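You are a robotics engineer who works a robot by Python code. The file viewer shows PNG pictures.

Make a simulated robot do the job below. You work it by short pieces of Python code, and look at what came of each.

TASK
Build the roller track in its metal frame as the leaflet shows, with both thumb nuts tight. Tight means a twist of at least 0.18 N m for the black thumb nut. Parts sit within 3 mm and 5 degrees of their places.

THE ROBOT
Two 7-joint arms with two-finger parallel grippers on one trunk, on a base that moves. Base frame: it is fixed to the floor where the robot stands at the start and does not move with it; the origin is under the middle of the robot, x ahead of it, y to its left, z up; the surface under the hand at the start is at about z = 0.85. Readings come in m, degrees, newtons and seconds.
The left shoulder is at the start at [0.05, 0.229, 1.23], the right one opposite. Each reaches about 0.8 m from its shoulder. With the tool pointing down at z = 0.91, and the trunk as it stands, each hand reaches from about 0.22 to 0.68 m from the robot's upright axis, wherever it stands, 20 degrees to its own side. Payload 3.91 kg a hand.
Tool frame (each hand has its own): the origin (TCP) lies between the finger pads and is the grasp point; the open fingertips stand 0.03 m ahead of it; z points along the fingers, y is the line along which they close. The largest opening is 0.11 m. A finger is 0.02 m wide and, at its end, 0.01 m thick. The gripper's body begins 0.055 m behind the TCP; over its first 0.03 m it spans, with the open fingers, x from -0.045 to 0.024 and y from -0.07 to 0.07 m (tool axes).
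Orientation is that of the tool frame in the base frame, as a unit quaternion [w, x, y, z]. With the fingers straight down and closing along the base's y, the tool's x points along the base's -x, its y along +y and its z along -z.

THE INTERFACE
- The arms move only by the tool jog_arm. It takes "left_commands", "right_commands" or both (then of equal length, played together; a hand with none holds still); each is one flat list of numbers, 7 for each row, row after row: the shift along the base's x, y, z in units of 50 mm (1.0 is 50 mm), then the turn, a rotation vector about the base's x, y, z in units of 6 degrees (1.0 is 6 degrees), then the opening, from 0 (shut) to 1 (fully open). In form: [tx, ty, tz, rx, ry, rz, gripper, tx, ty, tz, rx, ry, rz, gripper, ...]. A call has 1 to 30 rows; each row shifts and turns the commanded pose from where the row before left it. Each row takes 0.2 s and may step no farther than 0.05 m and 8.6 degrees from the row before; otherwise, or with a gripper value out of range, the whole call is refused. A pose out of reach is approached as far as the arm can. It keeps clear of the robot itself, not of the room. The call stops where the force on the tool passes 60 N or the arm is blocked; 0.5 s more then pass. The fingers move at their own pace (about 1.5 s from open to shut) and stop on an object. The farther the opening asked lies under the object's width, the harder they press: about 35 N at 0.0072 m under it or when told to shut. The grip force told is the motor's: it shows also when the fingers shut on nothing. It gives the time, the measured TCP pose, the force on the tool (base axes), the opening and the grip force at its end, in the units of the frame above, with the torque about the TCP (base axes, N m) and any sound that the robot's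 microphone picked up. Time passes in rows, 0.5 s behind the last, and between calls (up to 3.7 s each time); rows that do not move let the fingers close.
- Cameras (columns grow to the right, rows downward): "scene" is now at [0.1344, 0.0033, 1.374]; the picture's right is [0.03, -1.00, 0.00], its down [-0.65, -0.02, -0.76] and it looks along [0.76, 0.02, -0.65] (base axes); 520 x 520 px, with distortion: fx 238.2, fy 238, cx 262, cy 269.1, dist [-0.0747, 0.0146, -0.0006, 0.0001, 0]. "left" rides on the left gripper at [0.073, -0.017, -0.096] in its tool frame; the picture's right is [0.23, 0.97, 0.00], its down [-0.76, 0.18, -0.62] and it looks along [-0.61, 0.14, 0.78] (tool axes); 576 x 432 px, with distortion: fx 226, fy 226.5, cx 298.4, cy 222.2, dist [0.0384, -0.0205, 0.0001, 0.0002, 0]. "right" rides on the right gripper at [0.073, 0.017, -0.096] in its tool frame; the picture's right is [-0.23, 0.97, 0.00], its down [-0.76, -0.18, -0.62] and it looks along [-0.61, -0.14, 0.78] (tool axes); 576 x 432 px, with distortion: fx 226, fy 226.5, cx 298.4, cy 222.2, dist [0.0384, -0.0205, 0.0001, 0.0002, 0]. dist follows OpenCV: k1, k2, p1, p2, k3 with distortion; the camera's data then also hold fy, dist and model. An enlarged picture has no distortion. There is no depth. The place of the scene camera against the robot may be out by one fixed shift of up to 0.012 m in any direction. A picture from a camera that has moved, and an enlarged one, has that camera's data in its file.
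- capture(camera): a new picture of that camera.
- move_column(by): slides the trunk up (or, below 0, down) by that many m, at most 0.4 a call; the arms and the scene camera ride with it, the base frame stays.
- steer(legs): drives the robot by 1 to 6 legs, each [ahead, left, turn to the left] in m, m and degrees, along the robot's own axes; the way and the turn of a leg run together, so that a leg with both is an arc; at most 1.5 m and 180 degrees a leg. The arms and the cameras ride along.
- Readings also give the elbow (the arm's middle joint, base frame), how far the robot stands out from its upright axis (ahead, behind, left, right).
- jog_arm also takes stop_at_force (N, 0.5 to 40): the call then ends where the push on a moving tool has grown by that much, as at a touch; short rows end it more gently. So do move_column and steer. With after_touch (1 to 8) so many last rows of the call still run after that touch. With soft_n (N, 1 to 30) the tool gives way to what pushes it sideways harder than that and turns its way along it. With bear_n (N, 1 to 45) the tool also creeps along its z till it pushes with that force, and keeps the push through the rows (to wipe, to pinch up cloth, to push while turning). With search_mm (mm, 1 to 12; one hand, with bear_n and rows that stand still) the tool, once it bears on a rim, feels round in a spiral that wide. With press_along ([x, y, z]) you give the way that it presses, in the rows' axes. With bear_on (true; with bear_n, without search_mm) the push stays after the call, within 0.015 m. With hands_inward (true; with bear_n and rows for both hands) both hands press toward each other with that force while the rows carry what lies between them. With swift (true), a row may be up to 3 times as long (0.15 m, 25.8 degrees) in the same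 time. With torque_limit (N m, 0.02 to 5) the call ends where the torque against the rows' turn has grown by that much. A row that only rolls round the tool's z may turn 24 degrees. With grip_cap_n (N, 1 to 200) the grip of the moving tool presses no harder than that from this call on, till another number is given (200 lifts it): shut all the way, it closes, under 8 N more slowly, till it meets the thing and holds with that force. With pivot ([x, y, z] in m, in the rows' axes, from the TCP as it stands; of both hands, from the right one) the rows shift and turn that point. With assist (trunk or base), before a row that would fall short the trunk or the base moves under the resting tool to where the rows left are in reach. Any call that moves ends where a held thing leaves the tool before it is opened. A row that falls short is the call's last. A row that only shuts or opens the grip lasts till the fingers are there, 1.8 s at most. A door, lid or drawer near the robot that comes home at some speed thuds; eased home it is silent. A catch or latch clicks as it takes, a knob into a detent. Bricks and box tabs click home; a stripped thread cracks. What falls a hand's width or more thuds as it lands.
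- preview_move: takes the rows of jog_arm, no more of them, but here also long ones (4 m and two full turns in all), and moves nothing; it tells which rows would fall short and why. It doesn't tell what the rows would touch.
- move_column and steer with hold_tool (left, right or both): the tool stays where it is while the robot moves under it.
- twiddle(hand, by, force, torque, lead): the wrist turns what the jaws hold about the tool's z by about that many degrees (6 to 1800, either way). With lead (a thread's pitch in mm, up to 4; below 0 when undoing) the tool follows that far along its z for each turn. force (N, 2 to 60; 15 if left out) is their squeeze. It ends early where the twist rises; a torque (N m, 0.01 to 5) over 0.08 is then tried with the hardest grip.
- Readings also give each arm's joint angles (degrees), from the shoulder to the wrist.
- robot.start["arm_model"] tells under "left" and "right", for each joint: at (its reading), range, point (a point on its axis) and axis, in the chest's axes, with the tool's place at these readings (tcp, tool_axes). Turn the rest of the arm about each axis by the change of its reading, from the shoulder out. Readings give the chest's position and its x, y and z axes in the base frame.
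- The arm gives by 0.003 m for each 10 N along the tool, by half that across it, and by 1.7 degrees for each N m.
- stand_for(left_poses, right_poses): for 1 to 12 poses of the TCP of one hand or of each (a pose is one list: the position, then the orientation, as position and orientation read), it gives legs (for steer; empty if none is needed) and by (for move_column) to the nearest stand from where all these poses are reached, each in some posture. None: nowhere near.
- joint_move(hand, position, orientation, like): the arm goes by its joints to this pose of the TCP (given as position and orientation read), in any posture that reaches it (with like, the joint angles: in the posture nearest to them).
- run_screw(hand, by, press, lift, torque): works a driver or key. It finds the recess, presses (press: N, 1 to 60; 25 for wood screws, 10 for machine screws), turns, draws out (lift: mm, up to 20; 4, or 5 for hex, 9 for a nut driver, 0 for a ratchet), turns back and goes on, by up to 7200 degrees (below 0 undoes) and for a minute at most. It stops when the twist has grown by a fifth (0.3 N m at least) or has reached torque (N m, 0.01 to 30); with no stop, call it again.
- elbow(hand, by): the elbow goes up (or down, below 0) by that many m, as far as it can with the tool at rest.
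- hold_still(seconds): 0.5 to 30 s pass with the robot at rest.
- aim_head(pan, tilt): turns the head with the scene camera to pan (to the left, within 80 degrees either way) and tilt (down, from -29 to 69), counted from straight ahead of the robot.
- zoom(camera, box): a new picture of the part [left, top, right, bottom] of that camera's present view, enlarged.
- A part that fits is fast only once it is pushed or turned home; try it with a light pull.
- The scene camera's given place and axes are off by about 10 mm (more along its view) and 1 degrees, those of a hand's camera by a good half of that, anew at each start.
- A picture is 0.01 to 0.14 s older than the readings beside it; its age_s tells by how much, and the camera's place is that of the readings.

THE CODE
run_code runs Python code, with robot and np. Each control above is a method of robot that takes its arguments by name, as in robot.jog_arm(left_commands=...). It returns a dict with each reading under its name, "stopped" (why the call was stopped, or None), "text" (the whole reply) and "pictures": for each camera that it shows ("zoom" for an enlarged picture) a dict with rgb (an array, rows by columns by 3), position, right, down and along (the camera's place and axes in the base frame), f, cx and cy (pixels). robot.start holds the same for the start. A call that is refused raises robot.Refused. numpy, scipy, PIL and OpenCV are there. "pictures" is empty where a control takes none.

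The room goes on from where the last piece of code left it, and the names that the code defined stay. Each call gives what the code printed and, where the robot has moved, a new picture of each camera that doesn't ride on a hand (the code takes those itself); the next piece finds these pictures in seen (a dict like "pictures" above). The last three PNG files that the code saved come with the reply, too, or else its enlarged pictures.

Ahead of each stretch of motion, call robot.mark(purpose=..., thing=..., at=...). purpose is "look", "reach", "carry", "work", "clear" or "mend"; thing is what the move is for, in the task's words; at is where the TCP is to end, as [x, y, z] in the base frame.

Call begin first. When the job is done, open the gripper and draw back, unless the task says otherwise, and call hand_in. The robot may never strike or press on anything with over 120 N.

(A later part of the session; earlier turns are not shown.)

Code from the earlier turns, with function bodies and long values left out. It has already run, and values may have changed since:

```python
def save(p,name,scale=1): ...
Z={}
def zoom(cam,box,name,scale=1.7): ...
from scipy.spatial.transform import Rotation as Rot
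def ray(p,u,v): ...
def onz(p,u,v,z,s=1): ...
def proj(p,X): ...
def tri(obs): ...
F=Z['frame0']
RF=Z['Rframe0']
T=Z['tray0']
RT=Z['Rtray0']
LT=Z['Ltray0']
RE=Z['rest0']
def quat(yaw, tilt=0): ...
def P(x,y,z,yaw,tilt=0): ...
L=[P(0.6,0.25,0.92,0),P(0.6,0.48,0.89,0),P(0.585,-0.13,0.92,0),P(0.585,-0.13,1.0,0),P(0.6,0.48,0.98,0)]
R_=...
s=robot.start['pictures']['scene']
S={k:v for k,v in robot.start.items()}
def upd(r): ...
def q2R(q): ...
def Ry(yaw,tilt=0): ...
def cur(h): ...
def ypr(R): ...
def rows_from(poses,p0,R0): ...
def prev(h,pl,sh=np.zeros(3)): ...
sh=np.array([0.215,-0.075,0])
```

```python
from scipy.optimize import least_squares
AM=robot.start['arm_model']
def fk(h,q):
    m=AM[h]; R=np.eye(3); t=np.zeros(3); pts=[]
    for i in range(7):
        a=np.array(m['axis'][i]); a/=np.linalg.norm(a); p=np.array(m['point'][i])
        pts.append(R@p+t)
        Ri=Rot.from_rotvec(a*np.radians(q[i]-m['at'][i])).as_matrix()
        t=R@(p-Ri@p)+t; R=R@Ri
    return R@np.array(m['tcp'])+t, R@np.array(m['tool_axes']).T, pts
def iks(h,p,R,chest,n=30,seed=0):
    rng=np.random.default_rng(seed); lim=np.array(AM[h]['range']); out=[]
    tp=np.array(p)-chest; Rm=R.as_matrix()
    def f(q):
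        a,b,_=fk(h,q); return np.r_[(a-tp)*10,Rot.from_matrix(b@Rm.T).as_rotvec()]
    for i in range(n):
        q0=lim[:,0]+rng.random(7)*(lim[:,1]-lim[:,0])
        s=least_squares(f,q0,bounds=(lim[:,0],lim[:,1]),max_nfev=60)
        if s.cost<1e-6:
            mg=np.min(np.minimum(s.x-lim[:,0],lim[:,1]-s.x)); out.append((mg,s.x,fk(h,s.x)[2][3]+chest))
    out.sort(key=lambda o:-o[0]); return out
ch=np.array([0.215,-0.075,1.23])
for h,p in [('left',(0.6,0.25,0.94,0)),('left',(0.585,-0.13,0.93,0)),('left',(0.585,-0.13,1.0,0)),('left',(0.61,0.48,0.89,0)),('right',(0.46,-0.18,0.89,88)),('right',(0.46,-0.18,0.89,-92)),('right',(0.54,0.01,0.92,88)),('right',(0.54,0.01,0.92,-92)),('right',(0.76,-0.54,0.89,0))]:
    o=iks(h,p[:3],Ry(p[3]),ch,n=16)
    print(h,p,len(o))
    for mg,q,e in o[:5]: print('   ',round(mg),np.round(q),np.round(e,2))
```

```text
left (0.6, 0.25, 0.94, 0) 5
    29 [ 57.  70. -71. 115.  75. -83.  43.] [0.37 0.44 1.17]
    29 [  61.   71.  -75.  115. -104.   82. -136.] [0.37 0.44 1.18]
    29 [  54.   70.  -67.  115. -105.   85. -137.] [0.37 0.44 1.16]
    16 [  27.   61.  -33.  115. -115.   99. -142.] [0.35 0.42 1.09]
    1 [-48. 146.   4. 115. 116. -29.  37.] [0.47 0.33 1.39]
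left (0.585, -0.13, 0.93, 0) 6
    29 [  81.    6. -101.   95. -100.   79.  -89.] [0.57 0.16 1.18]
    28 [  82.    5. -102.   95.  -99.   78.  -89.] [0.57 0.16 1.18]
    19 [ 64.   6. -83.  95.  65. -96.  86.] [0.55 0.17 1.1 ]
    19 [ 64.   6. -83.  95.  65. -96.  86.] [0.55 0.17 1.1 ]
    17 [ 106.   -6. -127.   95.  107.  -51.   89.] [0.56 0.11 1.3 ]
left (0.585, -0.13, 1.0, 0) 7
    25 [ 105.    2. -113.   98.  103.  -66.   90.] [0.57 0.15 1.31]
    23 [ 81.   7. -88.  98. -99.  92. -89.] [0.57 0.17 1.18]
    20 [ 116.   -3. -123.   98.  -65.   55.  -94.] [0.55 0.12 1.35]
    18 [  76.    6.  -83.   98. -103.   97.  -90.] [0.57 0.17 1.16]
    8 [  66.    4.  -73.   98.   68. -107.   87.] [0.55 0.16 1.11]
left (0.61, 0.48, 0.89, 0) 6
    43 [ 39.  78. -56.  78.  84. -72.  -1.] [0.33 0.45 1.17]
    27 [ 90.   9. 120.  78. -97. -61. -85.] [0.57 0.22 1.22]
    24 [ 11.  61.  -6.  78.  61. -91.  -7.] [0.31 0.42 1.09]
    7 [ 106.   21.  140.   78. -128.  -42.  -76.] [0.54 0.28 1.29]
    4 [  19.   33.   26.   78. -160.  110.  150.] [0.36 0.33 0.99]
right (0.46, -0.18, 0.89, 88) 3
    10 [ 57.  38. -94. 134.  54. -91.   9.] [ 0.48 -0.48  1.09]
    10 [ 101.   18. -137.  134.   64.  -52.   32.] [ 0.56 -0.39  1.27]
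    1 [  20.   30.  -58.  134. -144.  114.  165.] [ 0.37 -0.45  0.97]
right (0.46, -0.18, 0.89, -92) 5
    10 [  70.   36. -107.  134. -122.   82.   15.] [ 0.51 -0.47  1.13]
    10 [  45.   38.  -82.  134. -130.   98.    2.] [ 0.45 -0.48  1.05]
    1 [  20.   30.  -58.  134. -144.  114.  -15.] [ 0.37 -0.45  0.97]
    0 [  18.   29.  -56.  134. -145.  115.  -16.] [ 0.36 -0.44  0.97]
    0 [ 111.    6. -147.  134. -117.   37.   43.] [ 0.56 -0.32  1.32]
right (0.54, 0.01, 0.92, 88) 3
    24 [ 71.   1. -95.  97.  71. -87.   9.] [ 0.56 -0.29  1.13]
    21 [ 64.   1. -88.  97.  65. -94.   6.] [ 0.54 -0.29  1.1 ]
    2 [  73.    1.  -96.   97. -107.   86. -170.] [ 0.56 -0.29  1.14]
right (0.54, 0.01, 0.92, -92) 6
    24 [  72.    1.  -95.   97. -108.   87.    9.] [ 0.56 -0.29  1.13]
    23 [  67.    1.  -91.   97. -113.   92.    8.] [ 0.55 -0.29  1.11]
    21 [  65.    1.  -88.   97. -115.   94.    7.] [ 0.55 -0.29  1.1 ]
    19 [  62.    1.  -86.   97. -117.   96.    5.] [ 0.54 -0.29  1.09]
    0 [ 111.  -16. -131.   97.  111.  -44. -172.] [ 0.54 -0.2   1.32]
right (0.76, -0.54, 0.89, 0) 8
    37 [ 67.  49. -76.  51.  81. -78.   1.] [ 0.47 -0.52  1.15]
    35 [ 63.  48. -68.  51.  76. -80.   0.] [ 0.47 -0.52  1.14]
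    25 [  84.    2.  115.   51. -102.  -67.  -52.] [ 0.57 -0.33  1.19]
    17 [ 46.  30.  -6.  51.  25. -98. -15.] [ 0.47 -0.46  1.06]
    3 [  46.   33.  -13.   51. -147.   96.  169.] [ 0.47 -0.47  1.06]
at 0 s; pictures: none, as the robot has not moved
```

```python
from scipy.spatial.transform import Slerp
def plan(p0,R0,g0,wps,v=0.035,w=7.0,blend=0.03,nmin=2,ease=True):
    """wps: list of (pos,R,g). Corner-rounded path, eased; v = top step per row (m), w = top turn per row (deg)."""
    Ps=[np.array(p0,float)]+[np.array(a[0],float) for a in wps]
    Rs=[R0]+[a[1] for a in wps]; Gs=[g0]+[a[2] for a in wps]
    seg=[max(np.linalg.norm(Ps[i+1]-Ps[i]),np.degrees((Rs[i+1]*Rs[i].inv()).magnitude())/w*v,1e-5) for i in range(len(wps))]
    s=np.r_[0,np.cumsum(seg)]; Ltot=s[-1]
    sl=Slerp(s,Rot.concatenate(Rs)); Pa=np.array(Ps)
    lin=lambda u: np.array([np.interp(u,s,Pa[:,k]) for k in range(3)])
    def pos(u):
        b=min(blend,u,Ltot-u)
        if b<1e-6 or len(wps)==1: return lin(u)
        return np.mean([lin(x) for x in np.linspace(u-b,u+b,21)],axis=0)
    n=max(nmin,int(np.ceil(Ltot/v))+(2 if ease and Ltot>v*0.8 else 0))
    wt=np.ones(n)
    if ease and n>=4: wt[0]=wt[-1]=0.35; wt[1]=min(wt[1],0.75); wt[-2]=min(wt[-2],0.75)
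    us=np.cumsum(wt)/wt.sum()*Ltot; us[-1]=Ltot
    return [(pos(u),sl(min(u,Ltot)),float(np.interp(u,s,Gs))) for u in us]
G={'left':1.0,'right':1.0}
def show(r,h):
    p,R=cur(h)
    print(h,'t',S['time_s'],'p',p,'ypr',np.round(ypr(R),2),'F',S[h+'_ft_force'],'T',S[h+'_wrist_torque'],'w',S[h+'_gripper_width'],'gf',S[h+'_grip_force'],'q',S[h+'_joint angles'],'stopped',r['stopped'])
    known=('time_s','left_','right_','trunk','robot x','stands','chest','head')
    for l in r['text'].split('\n'):
        if l.strip() and not l.startswith(known): print('   >',l)
def go(h,wps,pv=False,v=0.035,w=7.0,blend=0.03,nmin=2,ease=True,extra=0,**kw):
    p0,R0=cur(h)
    poses=plan(p0,R0,G[h],wps,v,w,blend,nmin,ease)
    poses+= [poses[-1]]*extra
    rows=rows_from(poses,p0,R0)
    if pv:
        print(len(poses),'rows',robot.preview_move(**{h+'_commands':rows})['text']); return
    r=upd(robot.jog_arm(**{h+'_commands':rows},**kw)); G[h]=wps[-1][2]; show(r,h); return r
tgt=[((0.33,-0.30,1.15),Ry(0),1.0)]
go('right',tgt,pv=True)
robot.mark(purpose="look",thing="leaflet",at=[0.33,-0.30,1.15])
r=go('right',tgt)
print(r['text']); print(r['pictures'].keys())
zoom('scene',[262,165,402,305],'leaf',2)
zoom('scene',[268,178,338,248],'leaf12',2)
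zoom('scene',[328,170,398,240],'leaf34',2)
```

```text
10 rows every row is in reach
right t 2.5 p [ 0.3297 -0.298   1.1492] ypr [0.   0.   0.11] F [0.5, 0.0, -0.7] T [0.01, 0.01, -0.02] w 0.1099 gf 0.2 q [98.4, 74.9, -76.1, 127.2, -74.5, 105.9, -125.2] stopped None
   > right joints allow a turn about the tool's z of: [300.0, -40.0]
time_s: 2.5
left_position: [0.2788, 0.2158, 1.2176]
left_orientation: [-0.001, 0.0, 1.0, 0.0]
left_ft_force: [-0.1, 0.9, -0.7]
left_wrist_torque: [0.03, 0.02, 0.02]
left_gripper_width: 0.1102
left_grip_force: 0.0
left_joint angles: [-14.0, 127.8, 46.3, 131.0, -45.1, 84.4, -121.1]
left_elbow: [0.1106, 0.4642, 1.4237]
right_position: [0.3297, -0.298, 1.1492]
right_orientation: [0.0, 0.0, 1.0, 0.001]
right_ft_force: [0.5, 0.0, -0.7]
right_wrist_torque: [0.01, 0.01, -0.02]
right_gripper_width: 0.1099
right_grip_force: 0.2
right_joint angles: [98.4, 74.9, -76.1, 127.2, -74.5, 105.9, -125.2]
right_elbow: [0.1474, -0.5257, 1.25]
right joints allow a turn about the tool's z of: [300.0, -40.0]
trunk travel left (down, up): [-0.45, 0.053]
robot x, y, heading: [-0.0027, -0.0004, 0.1]
stands out: [0.377, 0.295, 0.535, 0.588]
chest position: [0.0006, 0.0006, 1.2323]
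chest axes: [[1.0, 0.0, 0.0], [0.0, 1.0, 0.0], [0.0, 0.0, 1.0]]
head pan, tilt: [1.8, 40.7]
dict_keys([])
at 2 s; pictures: scene, leaf.png, leaf12.png, leaf34.png
```

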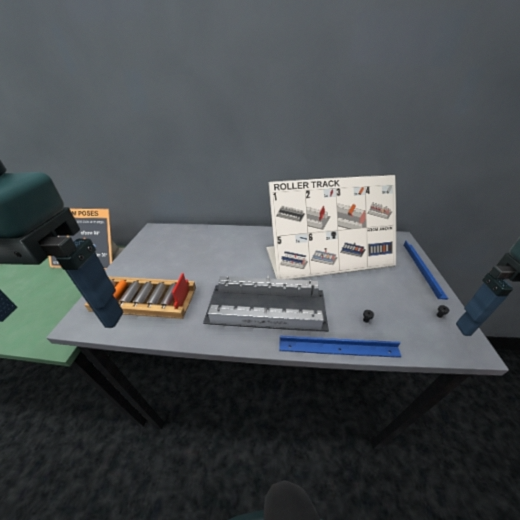

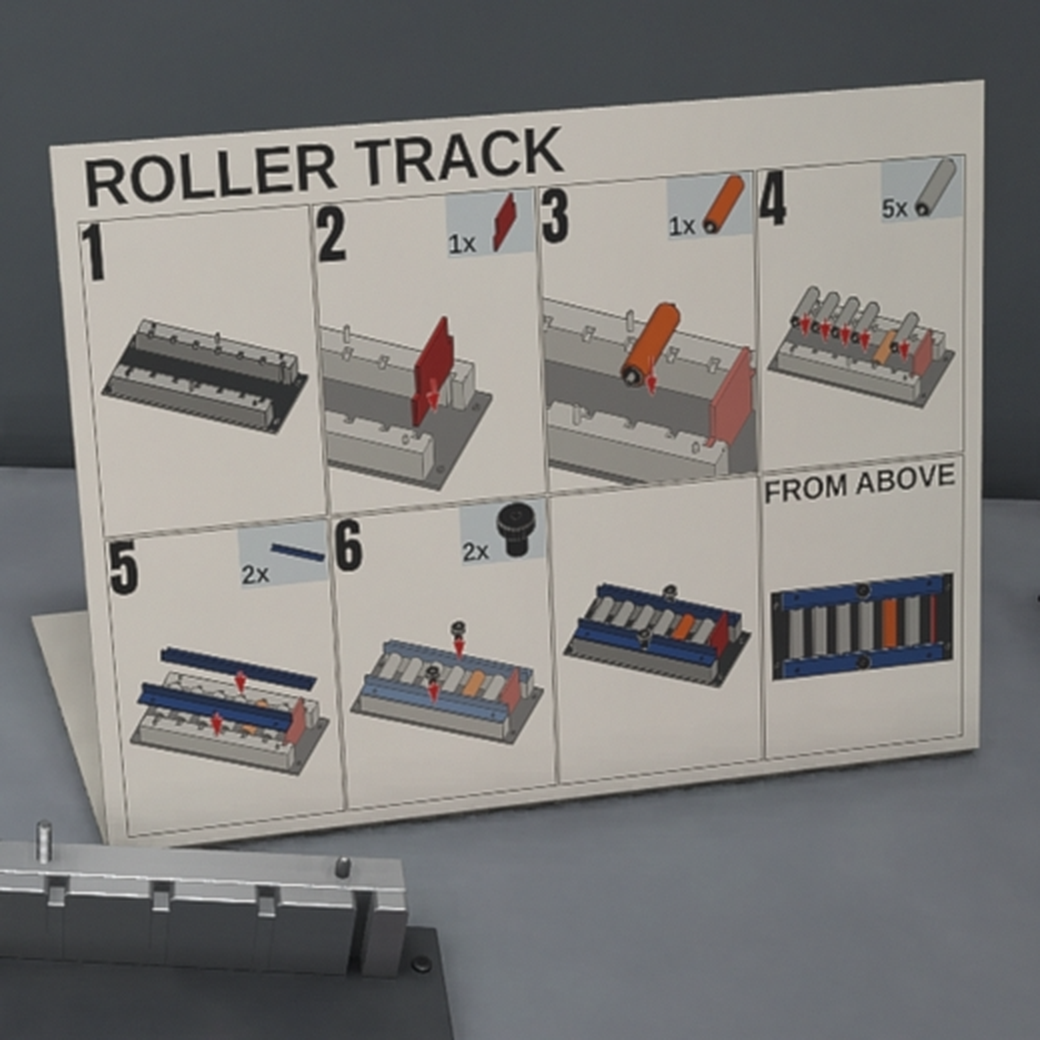

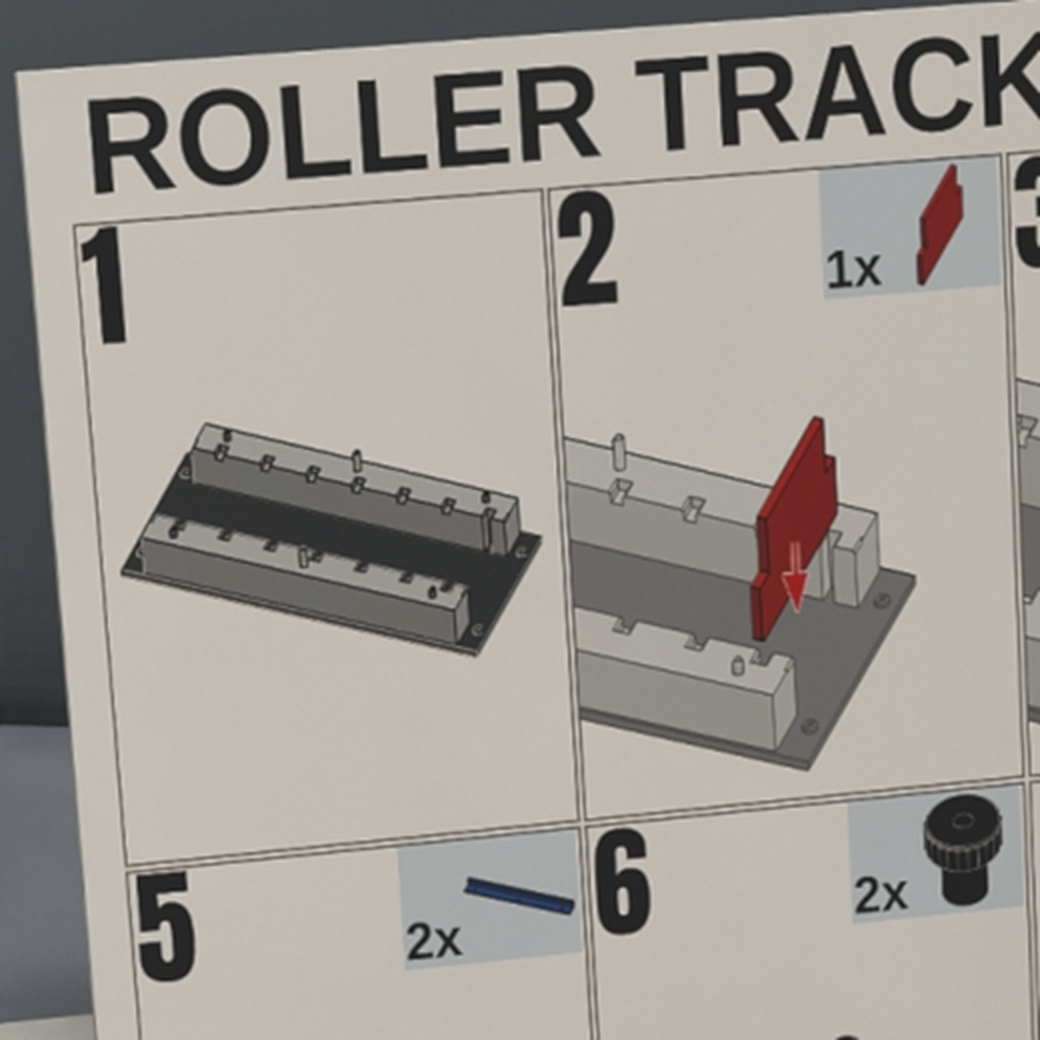

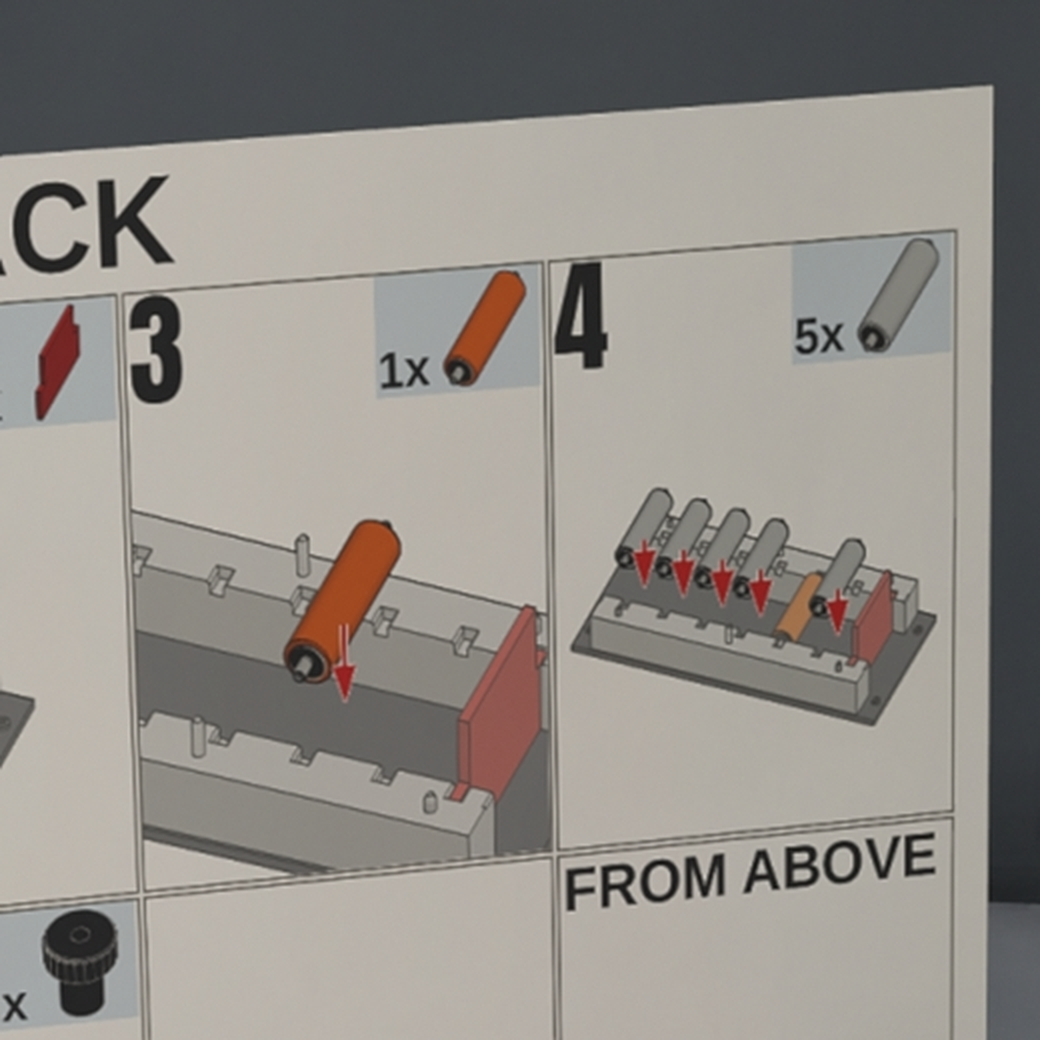

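```python
def zoom(cam,box,name,scale=2,keep=True):
    box=[int(round(b)) for b in box]
    r=robot.zoom(camera=cam,box=box); z=dict(r['pictures']['zoom']); z['cam']=cam; z['s']=scale
    if cam!='scene': z['tcp']=cur(cam); z['w']=S[cam+'_gripper_width']
    z['stand']=tuple(S['robot x, y, heading']); z['chest']=np.array(S['chest position'])
    Z[name]=z
    if keep: save(z,name+'.png',scale)
    return z
def cap(cam,name,scale=2,keep=True):
    r=robot.capture(camera=cam); z=dict(r['pictures'][cam]); z['cam']=cam; z['s']=scale
    if cam!='scene': z['tcp']=cur(cam); z['w']=S[cam+'_gripper_width']
    z['stand']=tuple(S['robot x, y, heading']); z['chest']=np.array(S['chest position'])
    Z[name]=z
    if keep: save(z,name+'.png',scale)
    return z
cap('right','R1',keep=False); cap('left','L1',keep=False)
zoom('left',[100,150,280,285],'Lframe0',keep=False)
b=proj(Z['R1'],[0.58,0.0,0.87]); zoom('right',[b[0]-110,b[1]-80,b[0]+110,b[1]+80],'Rframe1',keep=False)
robot.mark(purpose="reach",thing="red plate",at=[0.494,0.141,1.218])
r=upd(robot.steer(legs=[[0.215,-0.075,0]])); print(r['text'])
cap('right','R2');cap('left','L2')
```

```text
Traceback (most recent call last):
  File "code10", line 19, in <module>
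    b=proj(Z['R1'],[0.58,0.0,0.87]); zoom('right',[b[0]-110,b[1]-80,b[0]+110,b[1]+80],'Rframe1',keep=False)
                                     ~~~~^^^^^^^^^^^^^^^^^^^^^^^^^^^^^^^^^^^^^^^^^^^^^^^^^^^^^^^^^^^^^^^^^^
  File "code10", line 4, in zoom
    r=robot.zoom(camera=cam,box=box); z=dict(r['pictures']['zoom']); z['cam']=cam; z['s']=scale
Refused: 586 is not a number from 0 to 576
at 2 s; pictures: 031_zoom.png
```

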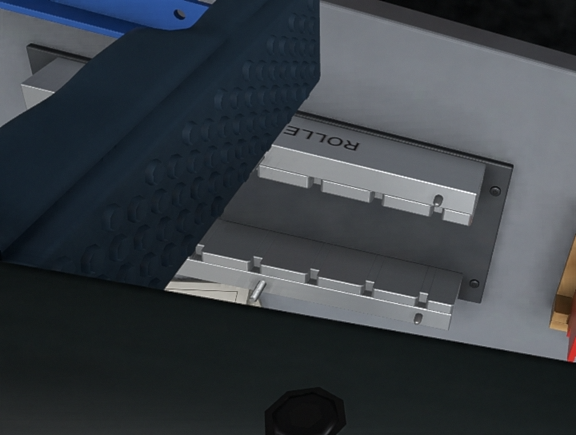

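```python
zoom('right',[356,110,576,275],'Rframe1',keep=False)
robot.mark(purpose="reach",thing="red plate",at=[0.494,0.141,1.218])
r=upd(robot.steer(legs=[[0.215,-0.075,0]])); print(r['text'])
cap('right','R2');cap('left','L2');
```

```text
time_s: 4.6
left_position: [0.4955, 0.1429, 1.2191]
left_orientation: [-0.001, -0.001, 1.0, 0.0]
left_ft_force: [0.1, 0.3, -0.1]
left_wrist_torque: [0.01, 0.01, 0.0]
left_gripper_width: 0.1102
left_grip_force: 0.0
left_joint angles: [-14.0, 127.8, 46.3, 131.0, -45.1, 84.4, -121.0]
left_elbow: [0.3281, 0.3922, 1.4236]
right_position: [0.5475, -0.3728, 1.1487]
right_orientation: [0.0, -0.002, 1.0, 0.0]
right_ft_force: [0.1, 0.3, -0.1]
right_wrist_torque: [0.01, -0.01, 0.03]
right_gripper_width: 0.1099
right_grip_force: 0.1
right_joint angles: [98.4, 74.8, -76.1, 127.2, -74.5, 106.0, -125.2]
right_elbow: [0.366, -0.5959, 1.2518]
trunk travel left (down, up): [-0.452, 0.051]
robot x, y, heading: [0.2183, -0.0707, -0.0]
stands out: [0.377, 0.295, 0.535, 0.588]
chest position: [0.2175, -0.0748, 1.2314]
chest axes: [[1.0, 0.0031, -0.0004], [-0.0031, 1.0, 0.0001], [0.0004, -0.0001, 1.0]]
head pan, tilt: [1.8, 40.7]
at 5 s; pictures: scene, R2.png, L2.png
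```

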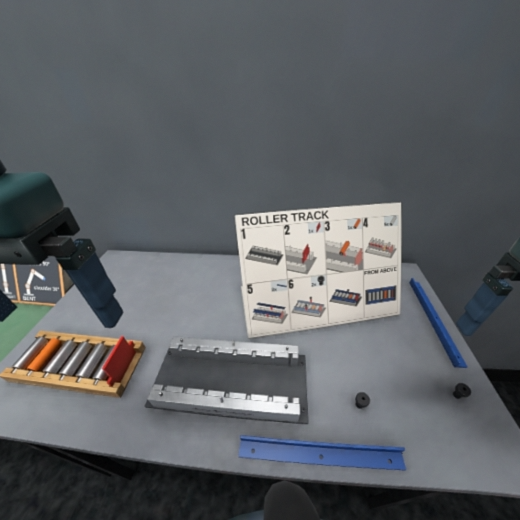

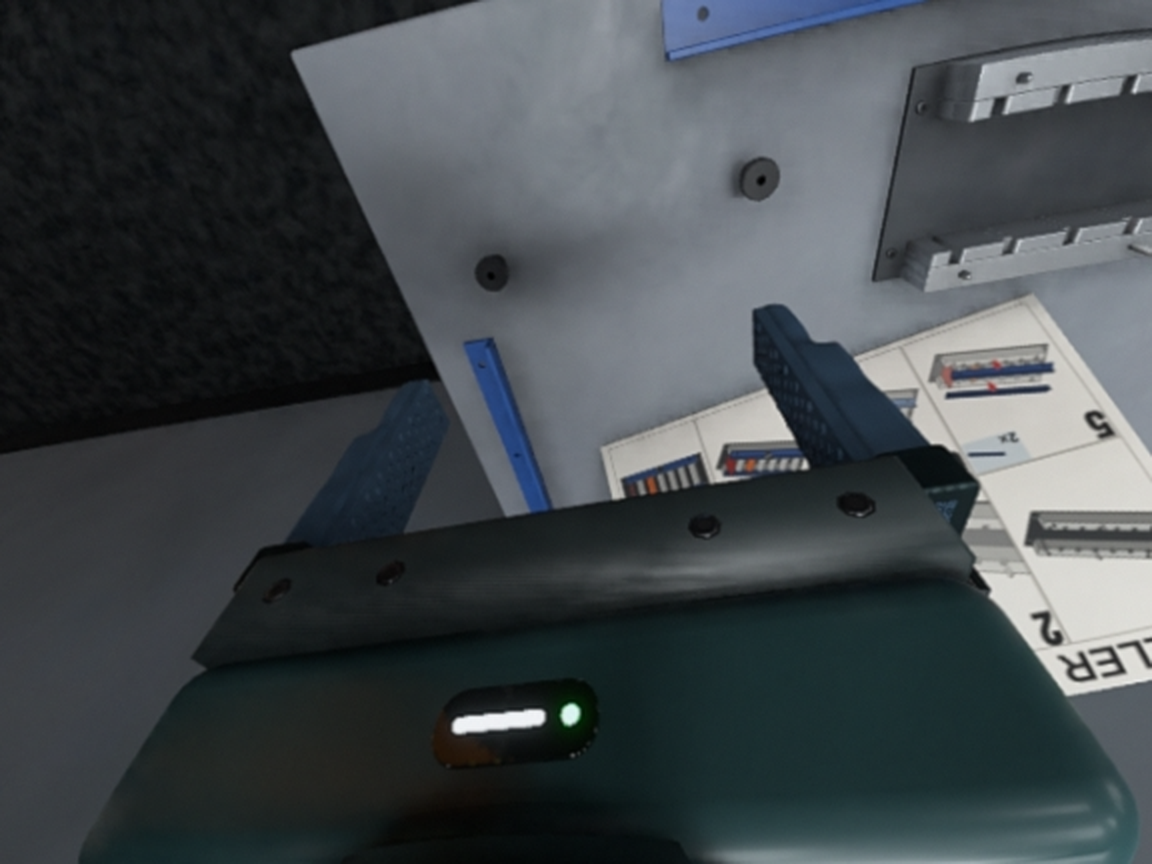

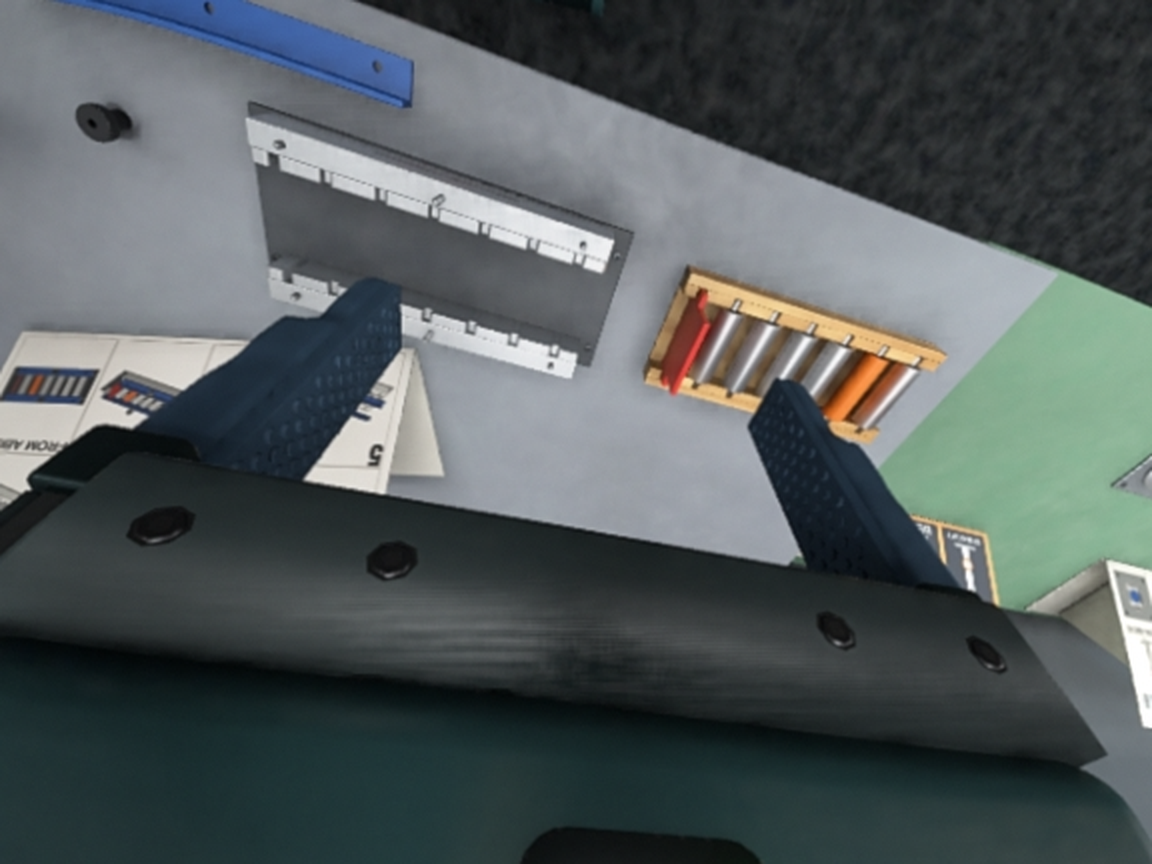

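```python
zoom('scene',[140,295,315,470],'Sframe2')
zoom('left',[115,20,325,200],'Lframe2')
zoom('left',[315,115,480,239],'Ltray2')
```

```text
at 5 s; pictures: Sframe2.png, Lframe2.png, Ltray2.png
```

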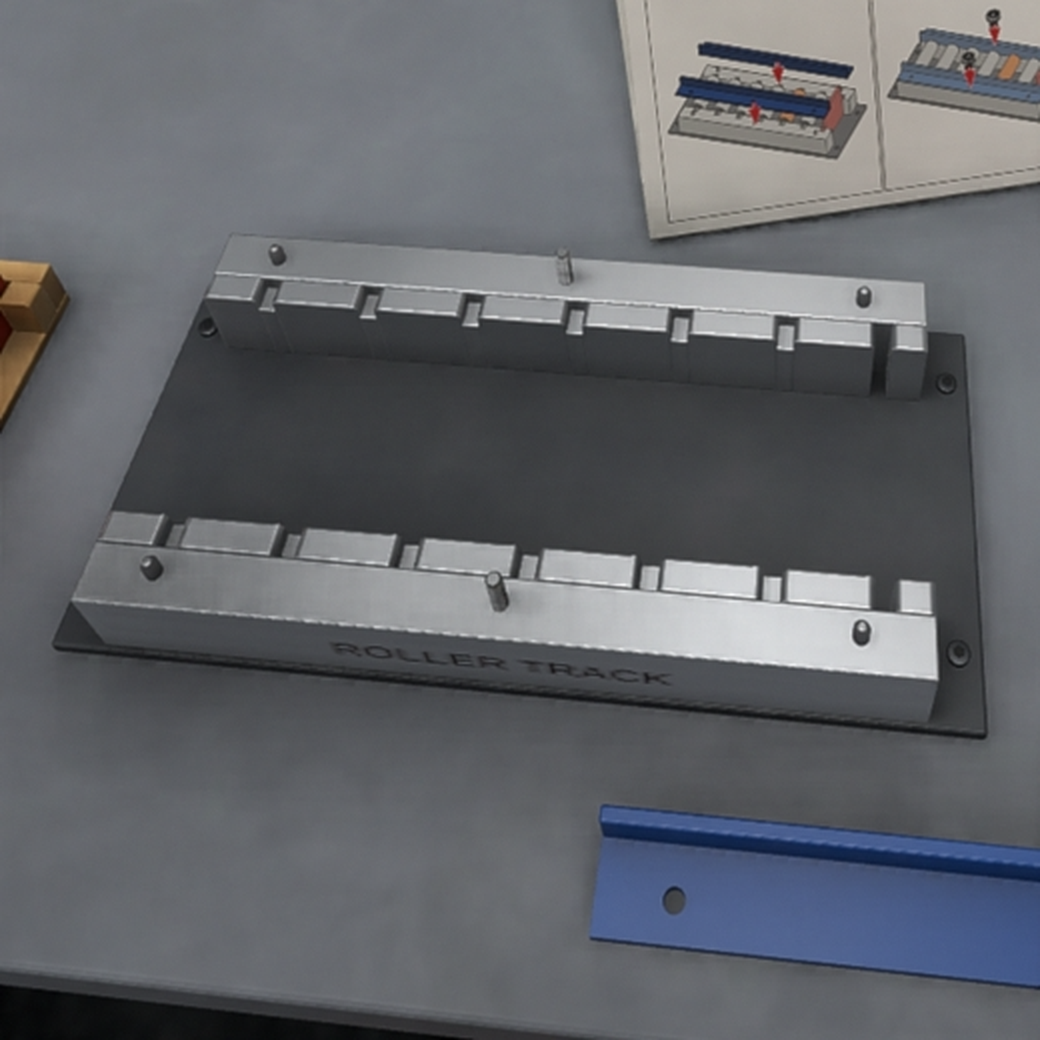

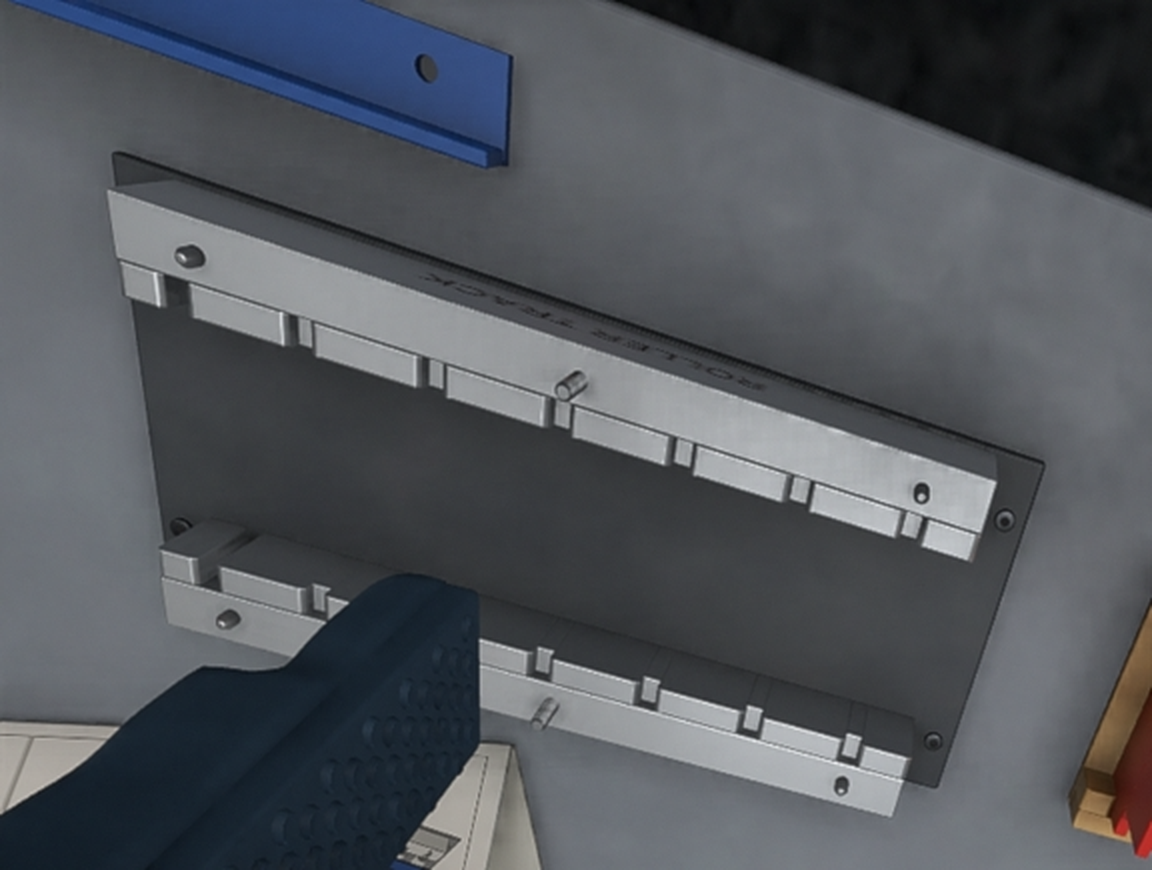

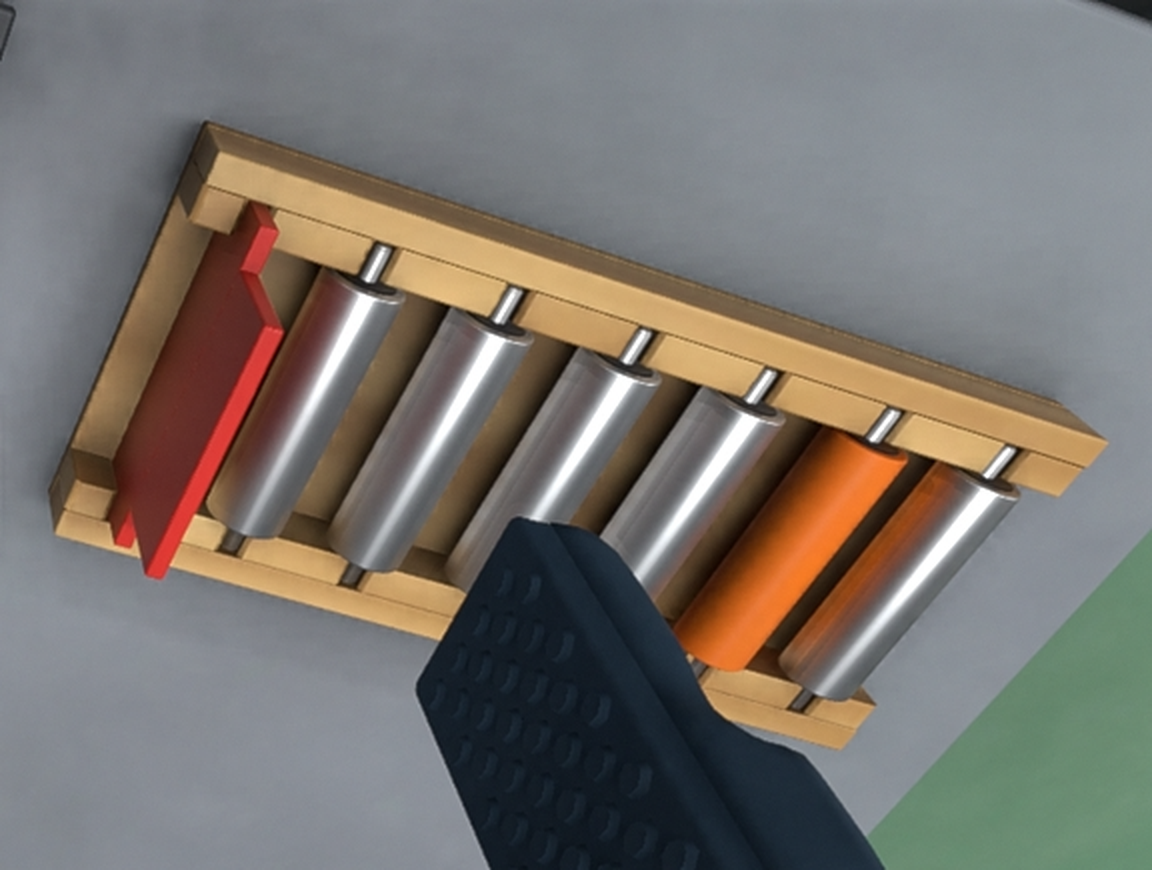

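```python
zoom('scene',[0,290,150,440],'Stray2')
zoom('right',[350,0,576,170],'Rframe2')
zoom('scene',[230,270,480,520],'Srest2')
```

```text
at 5 s; pictures: Stray2.png, Rframe2.png, Srest2.png
```

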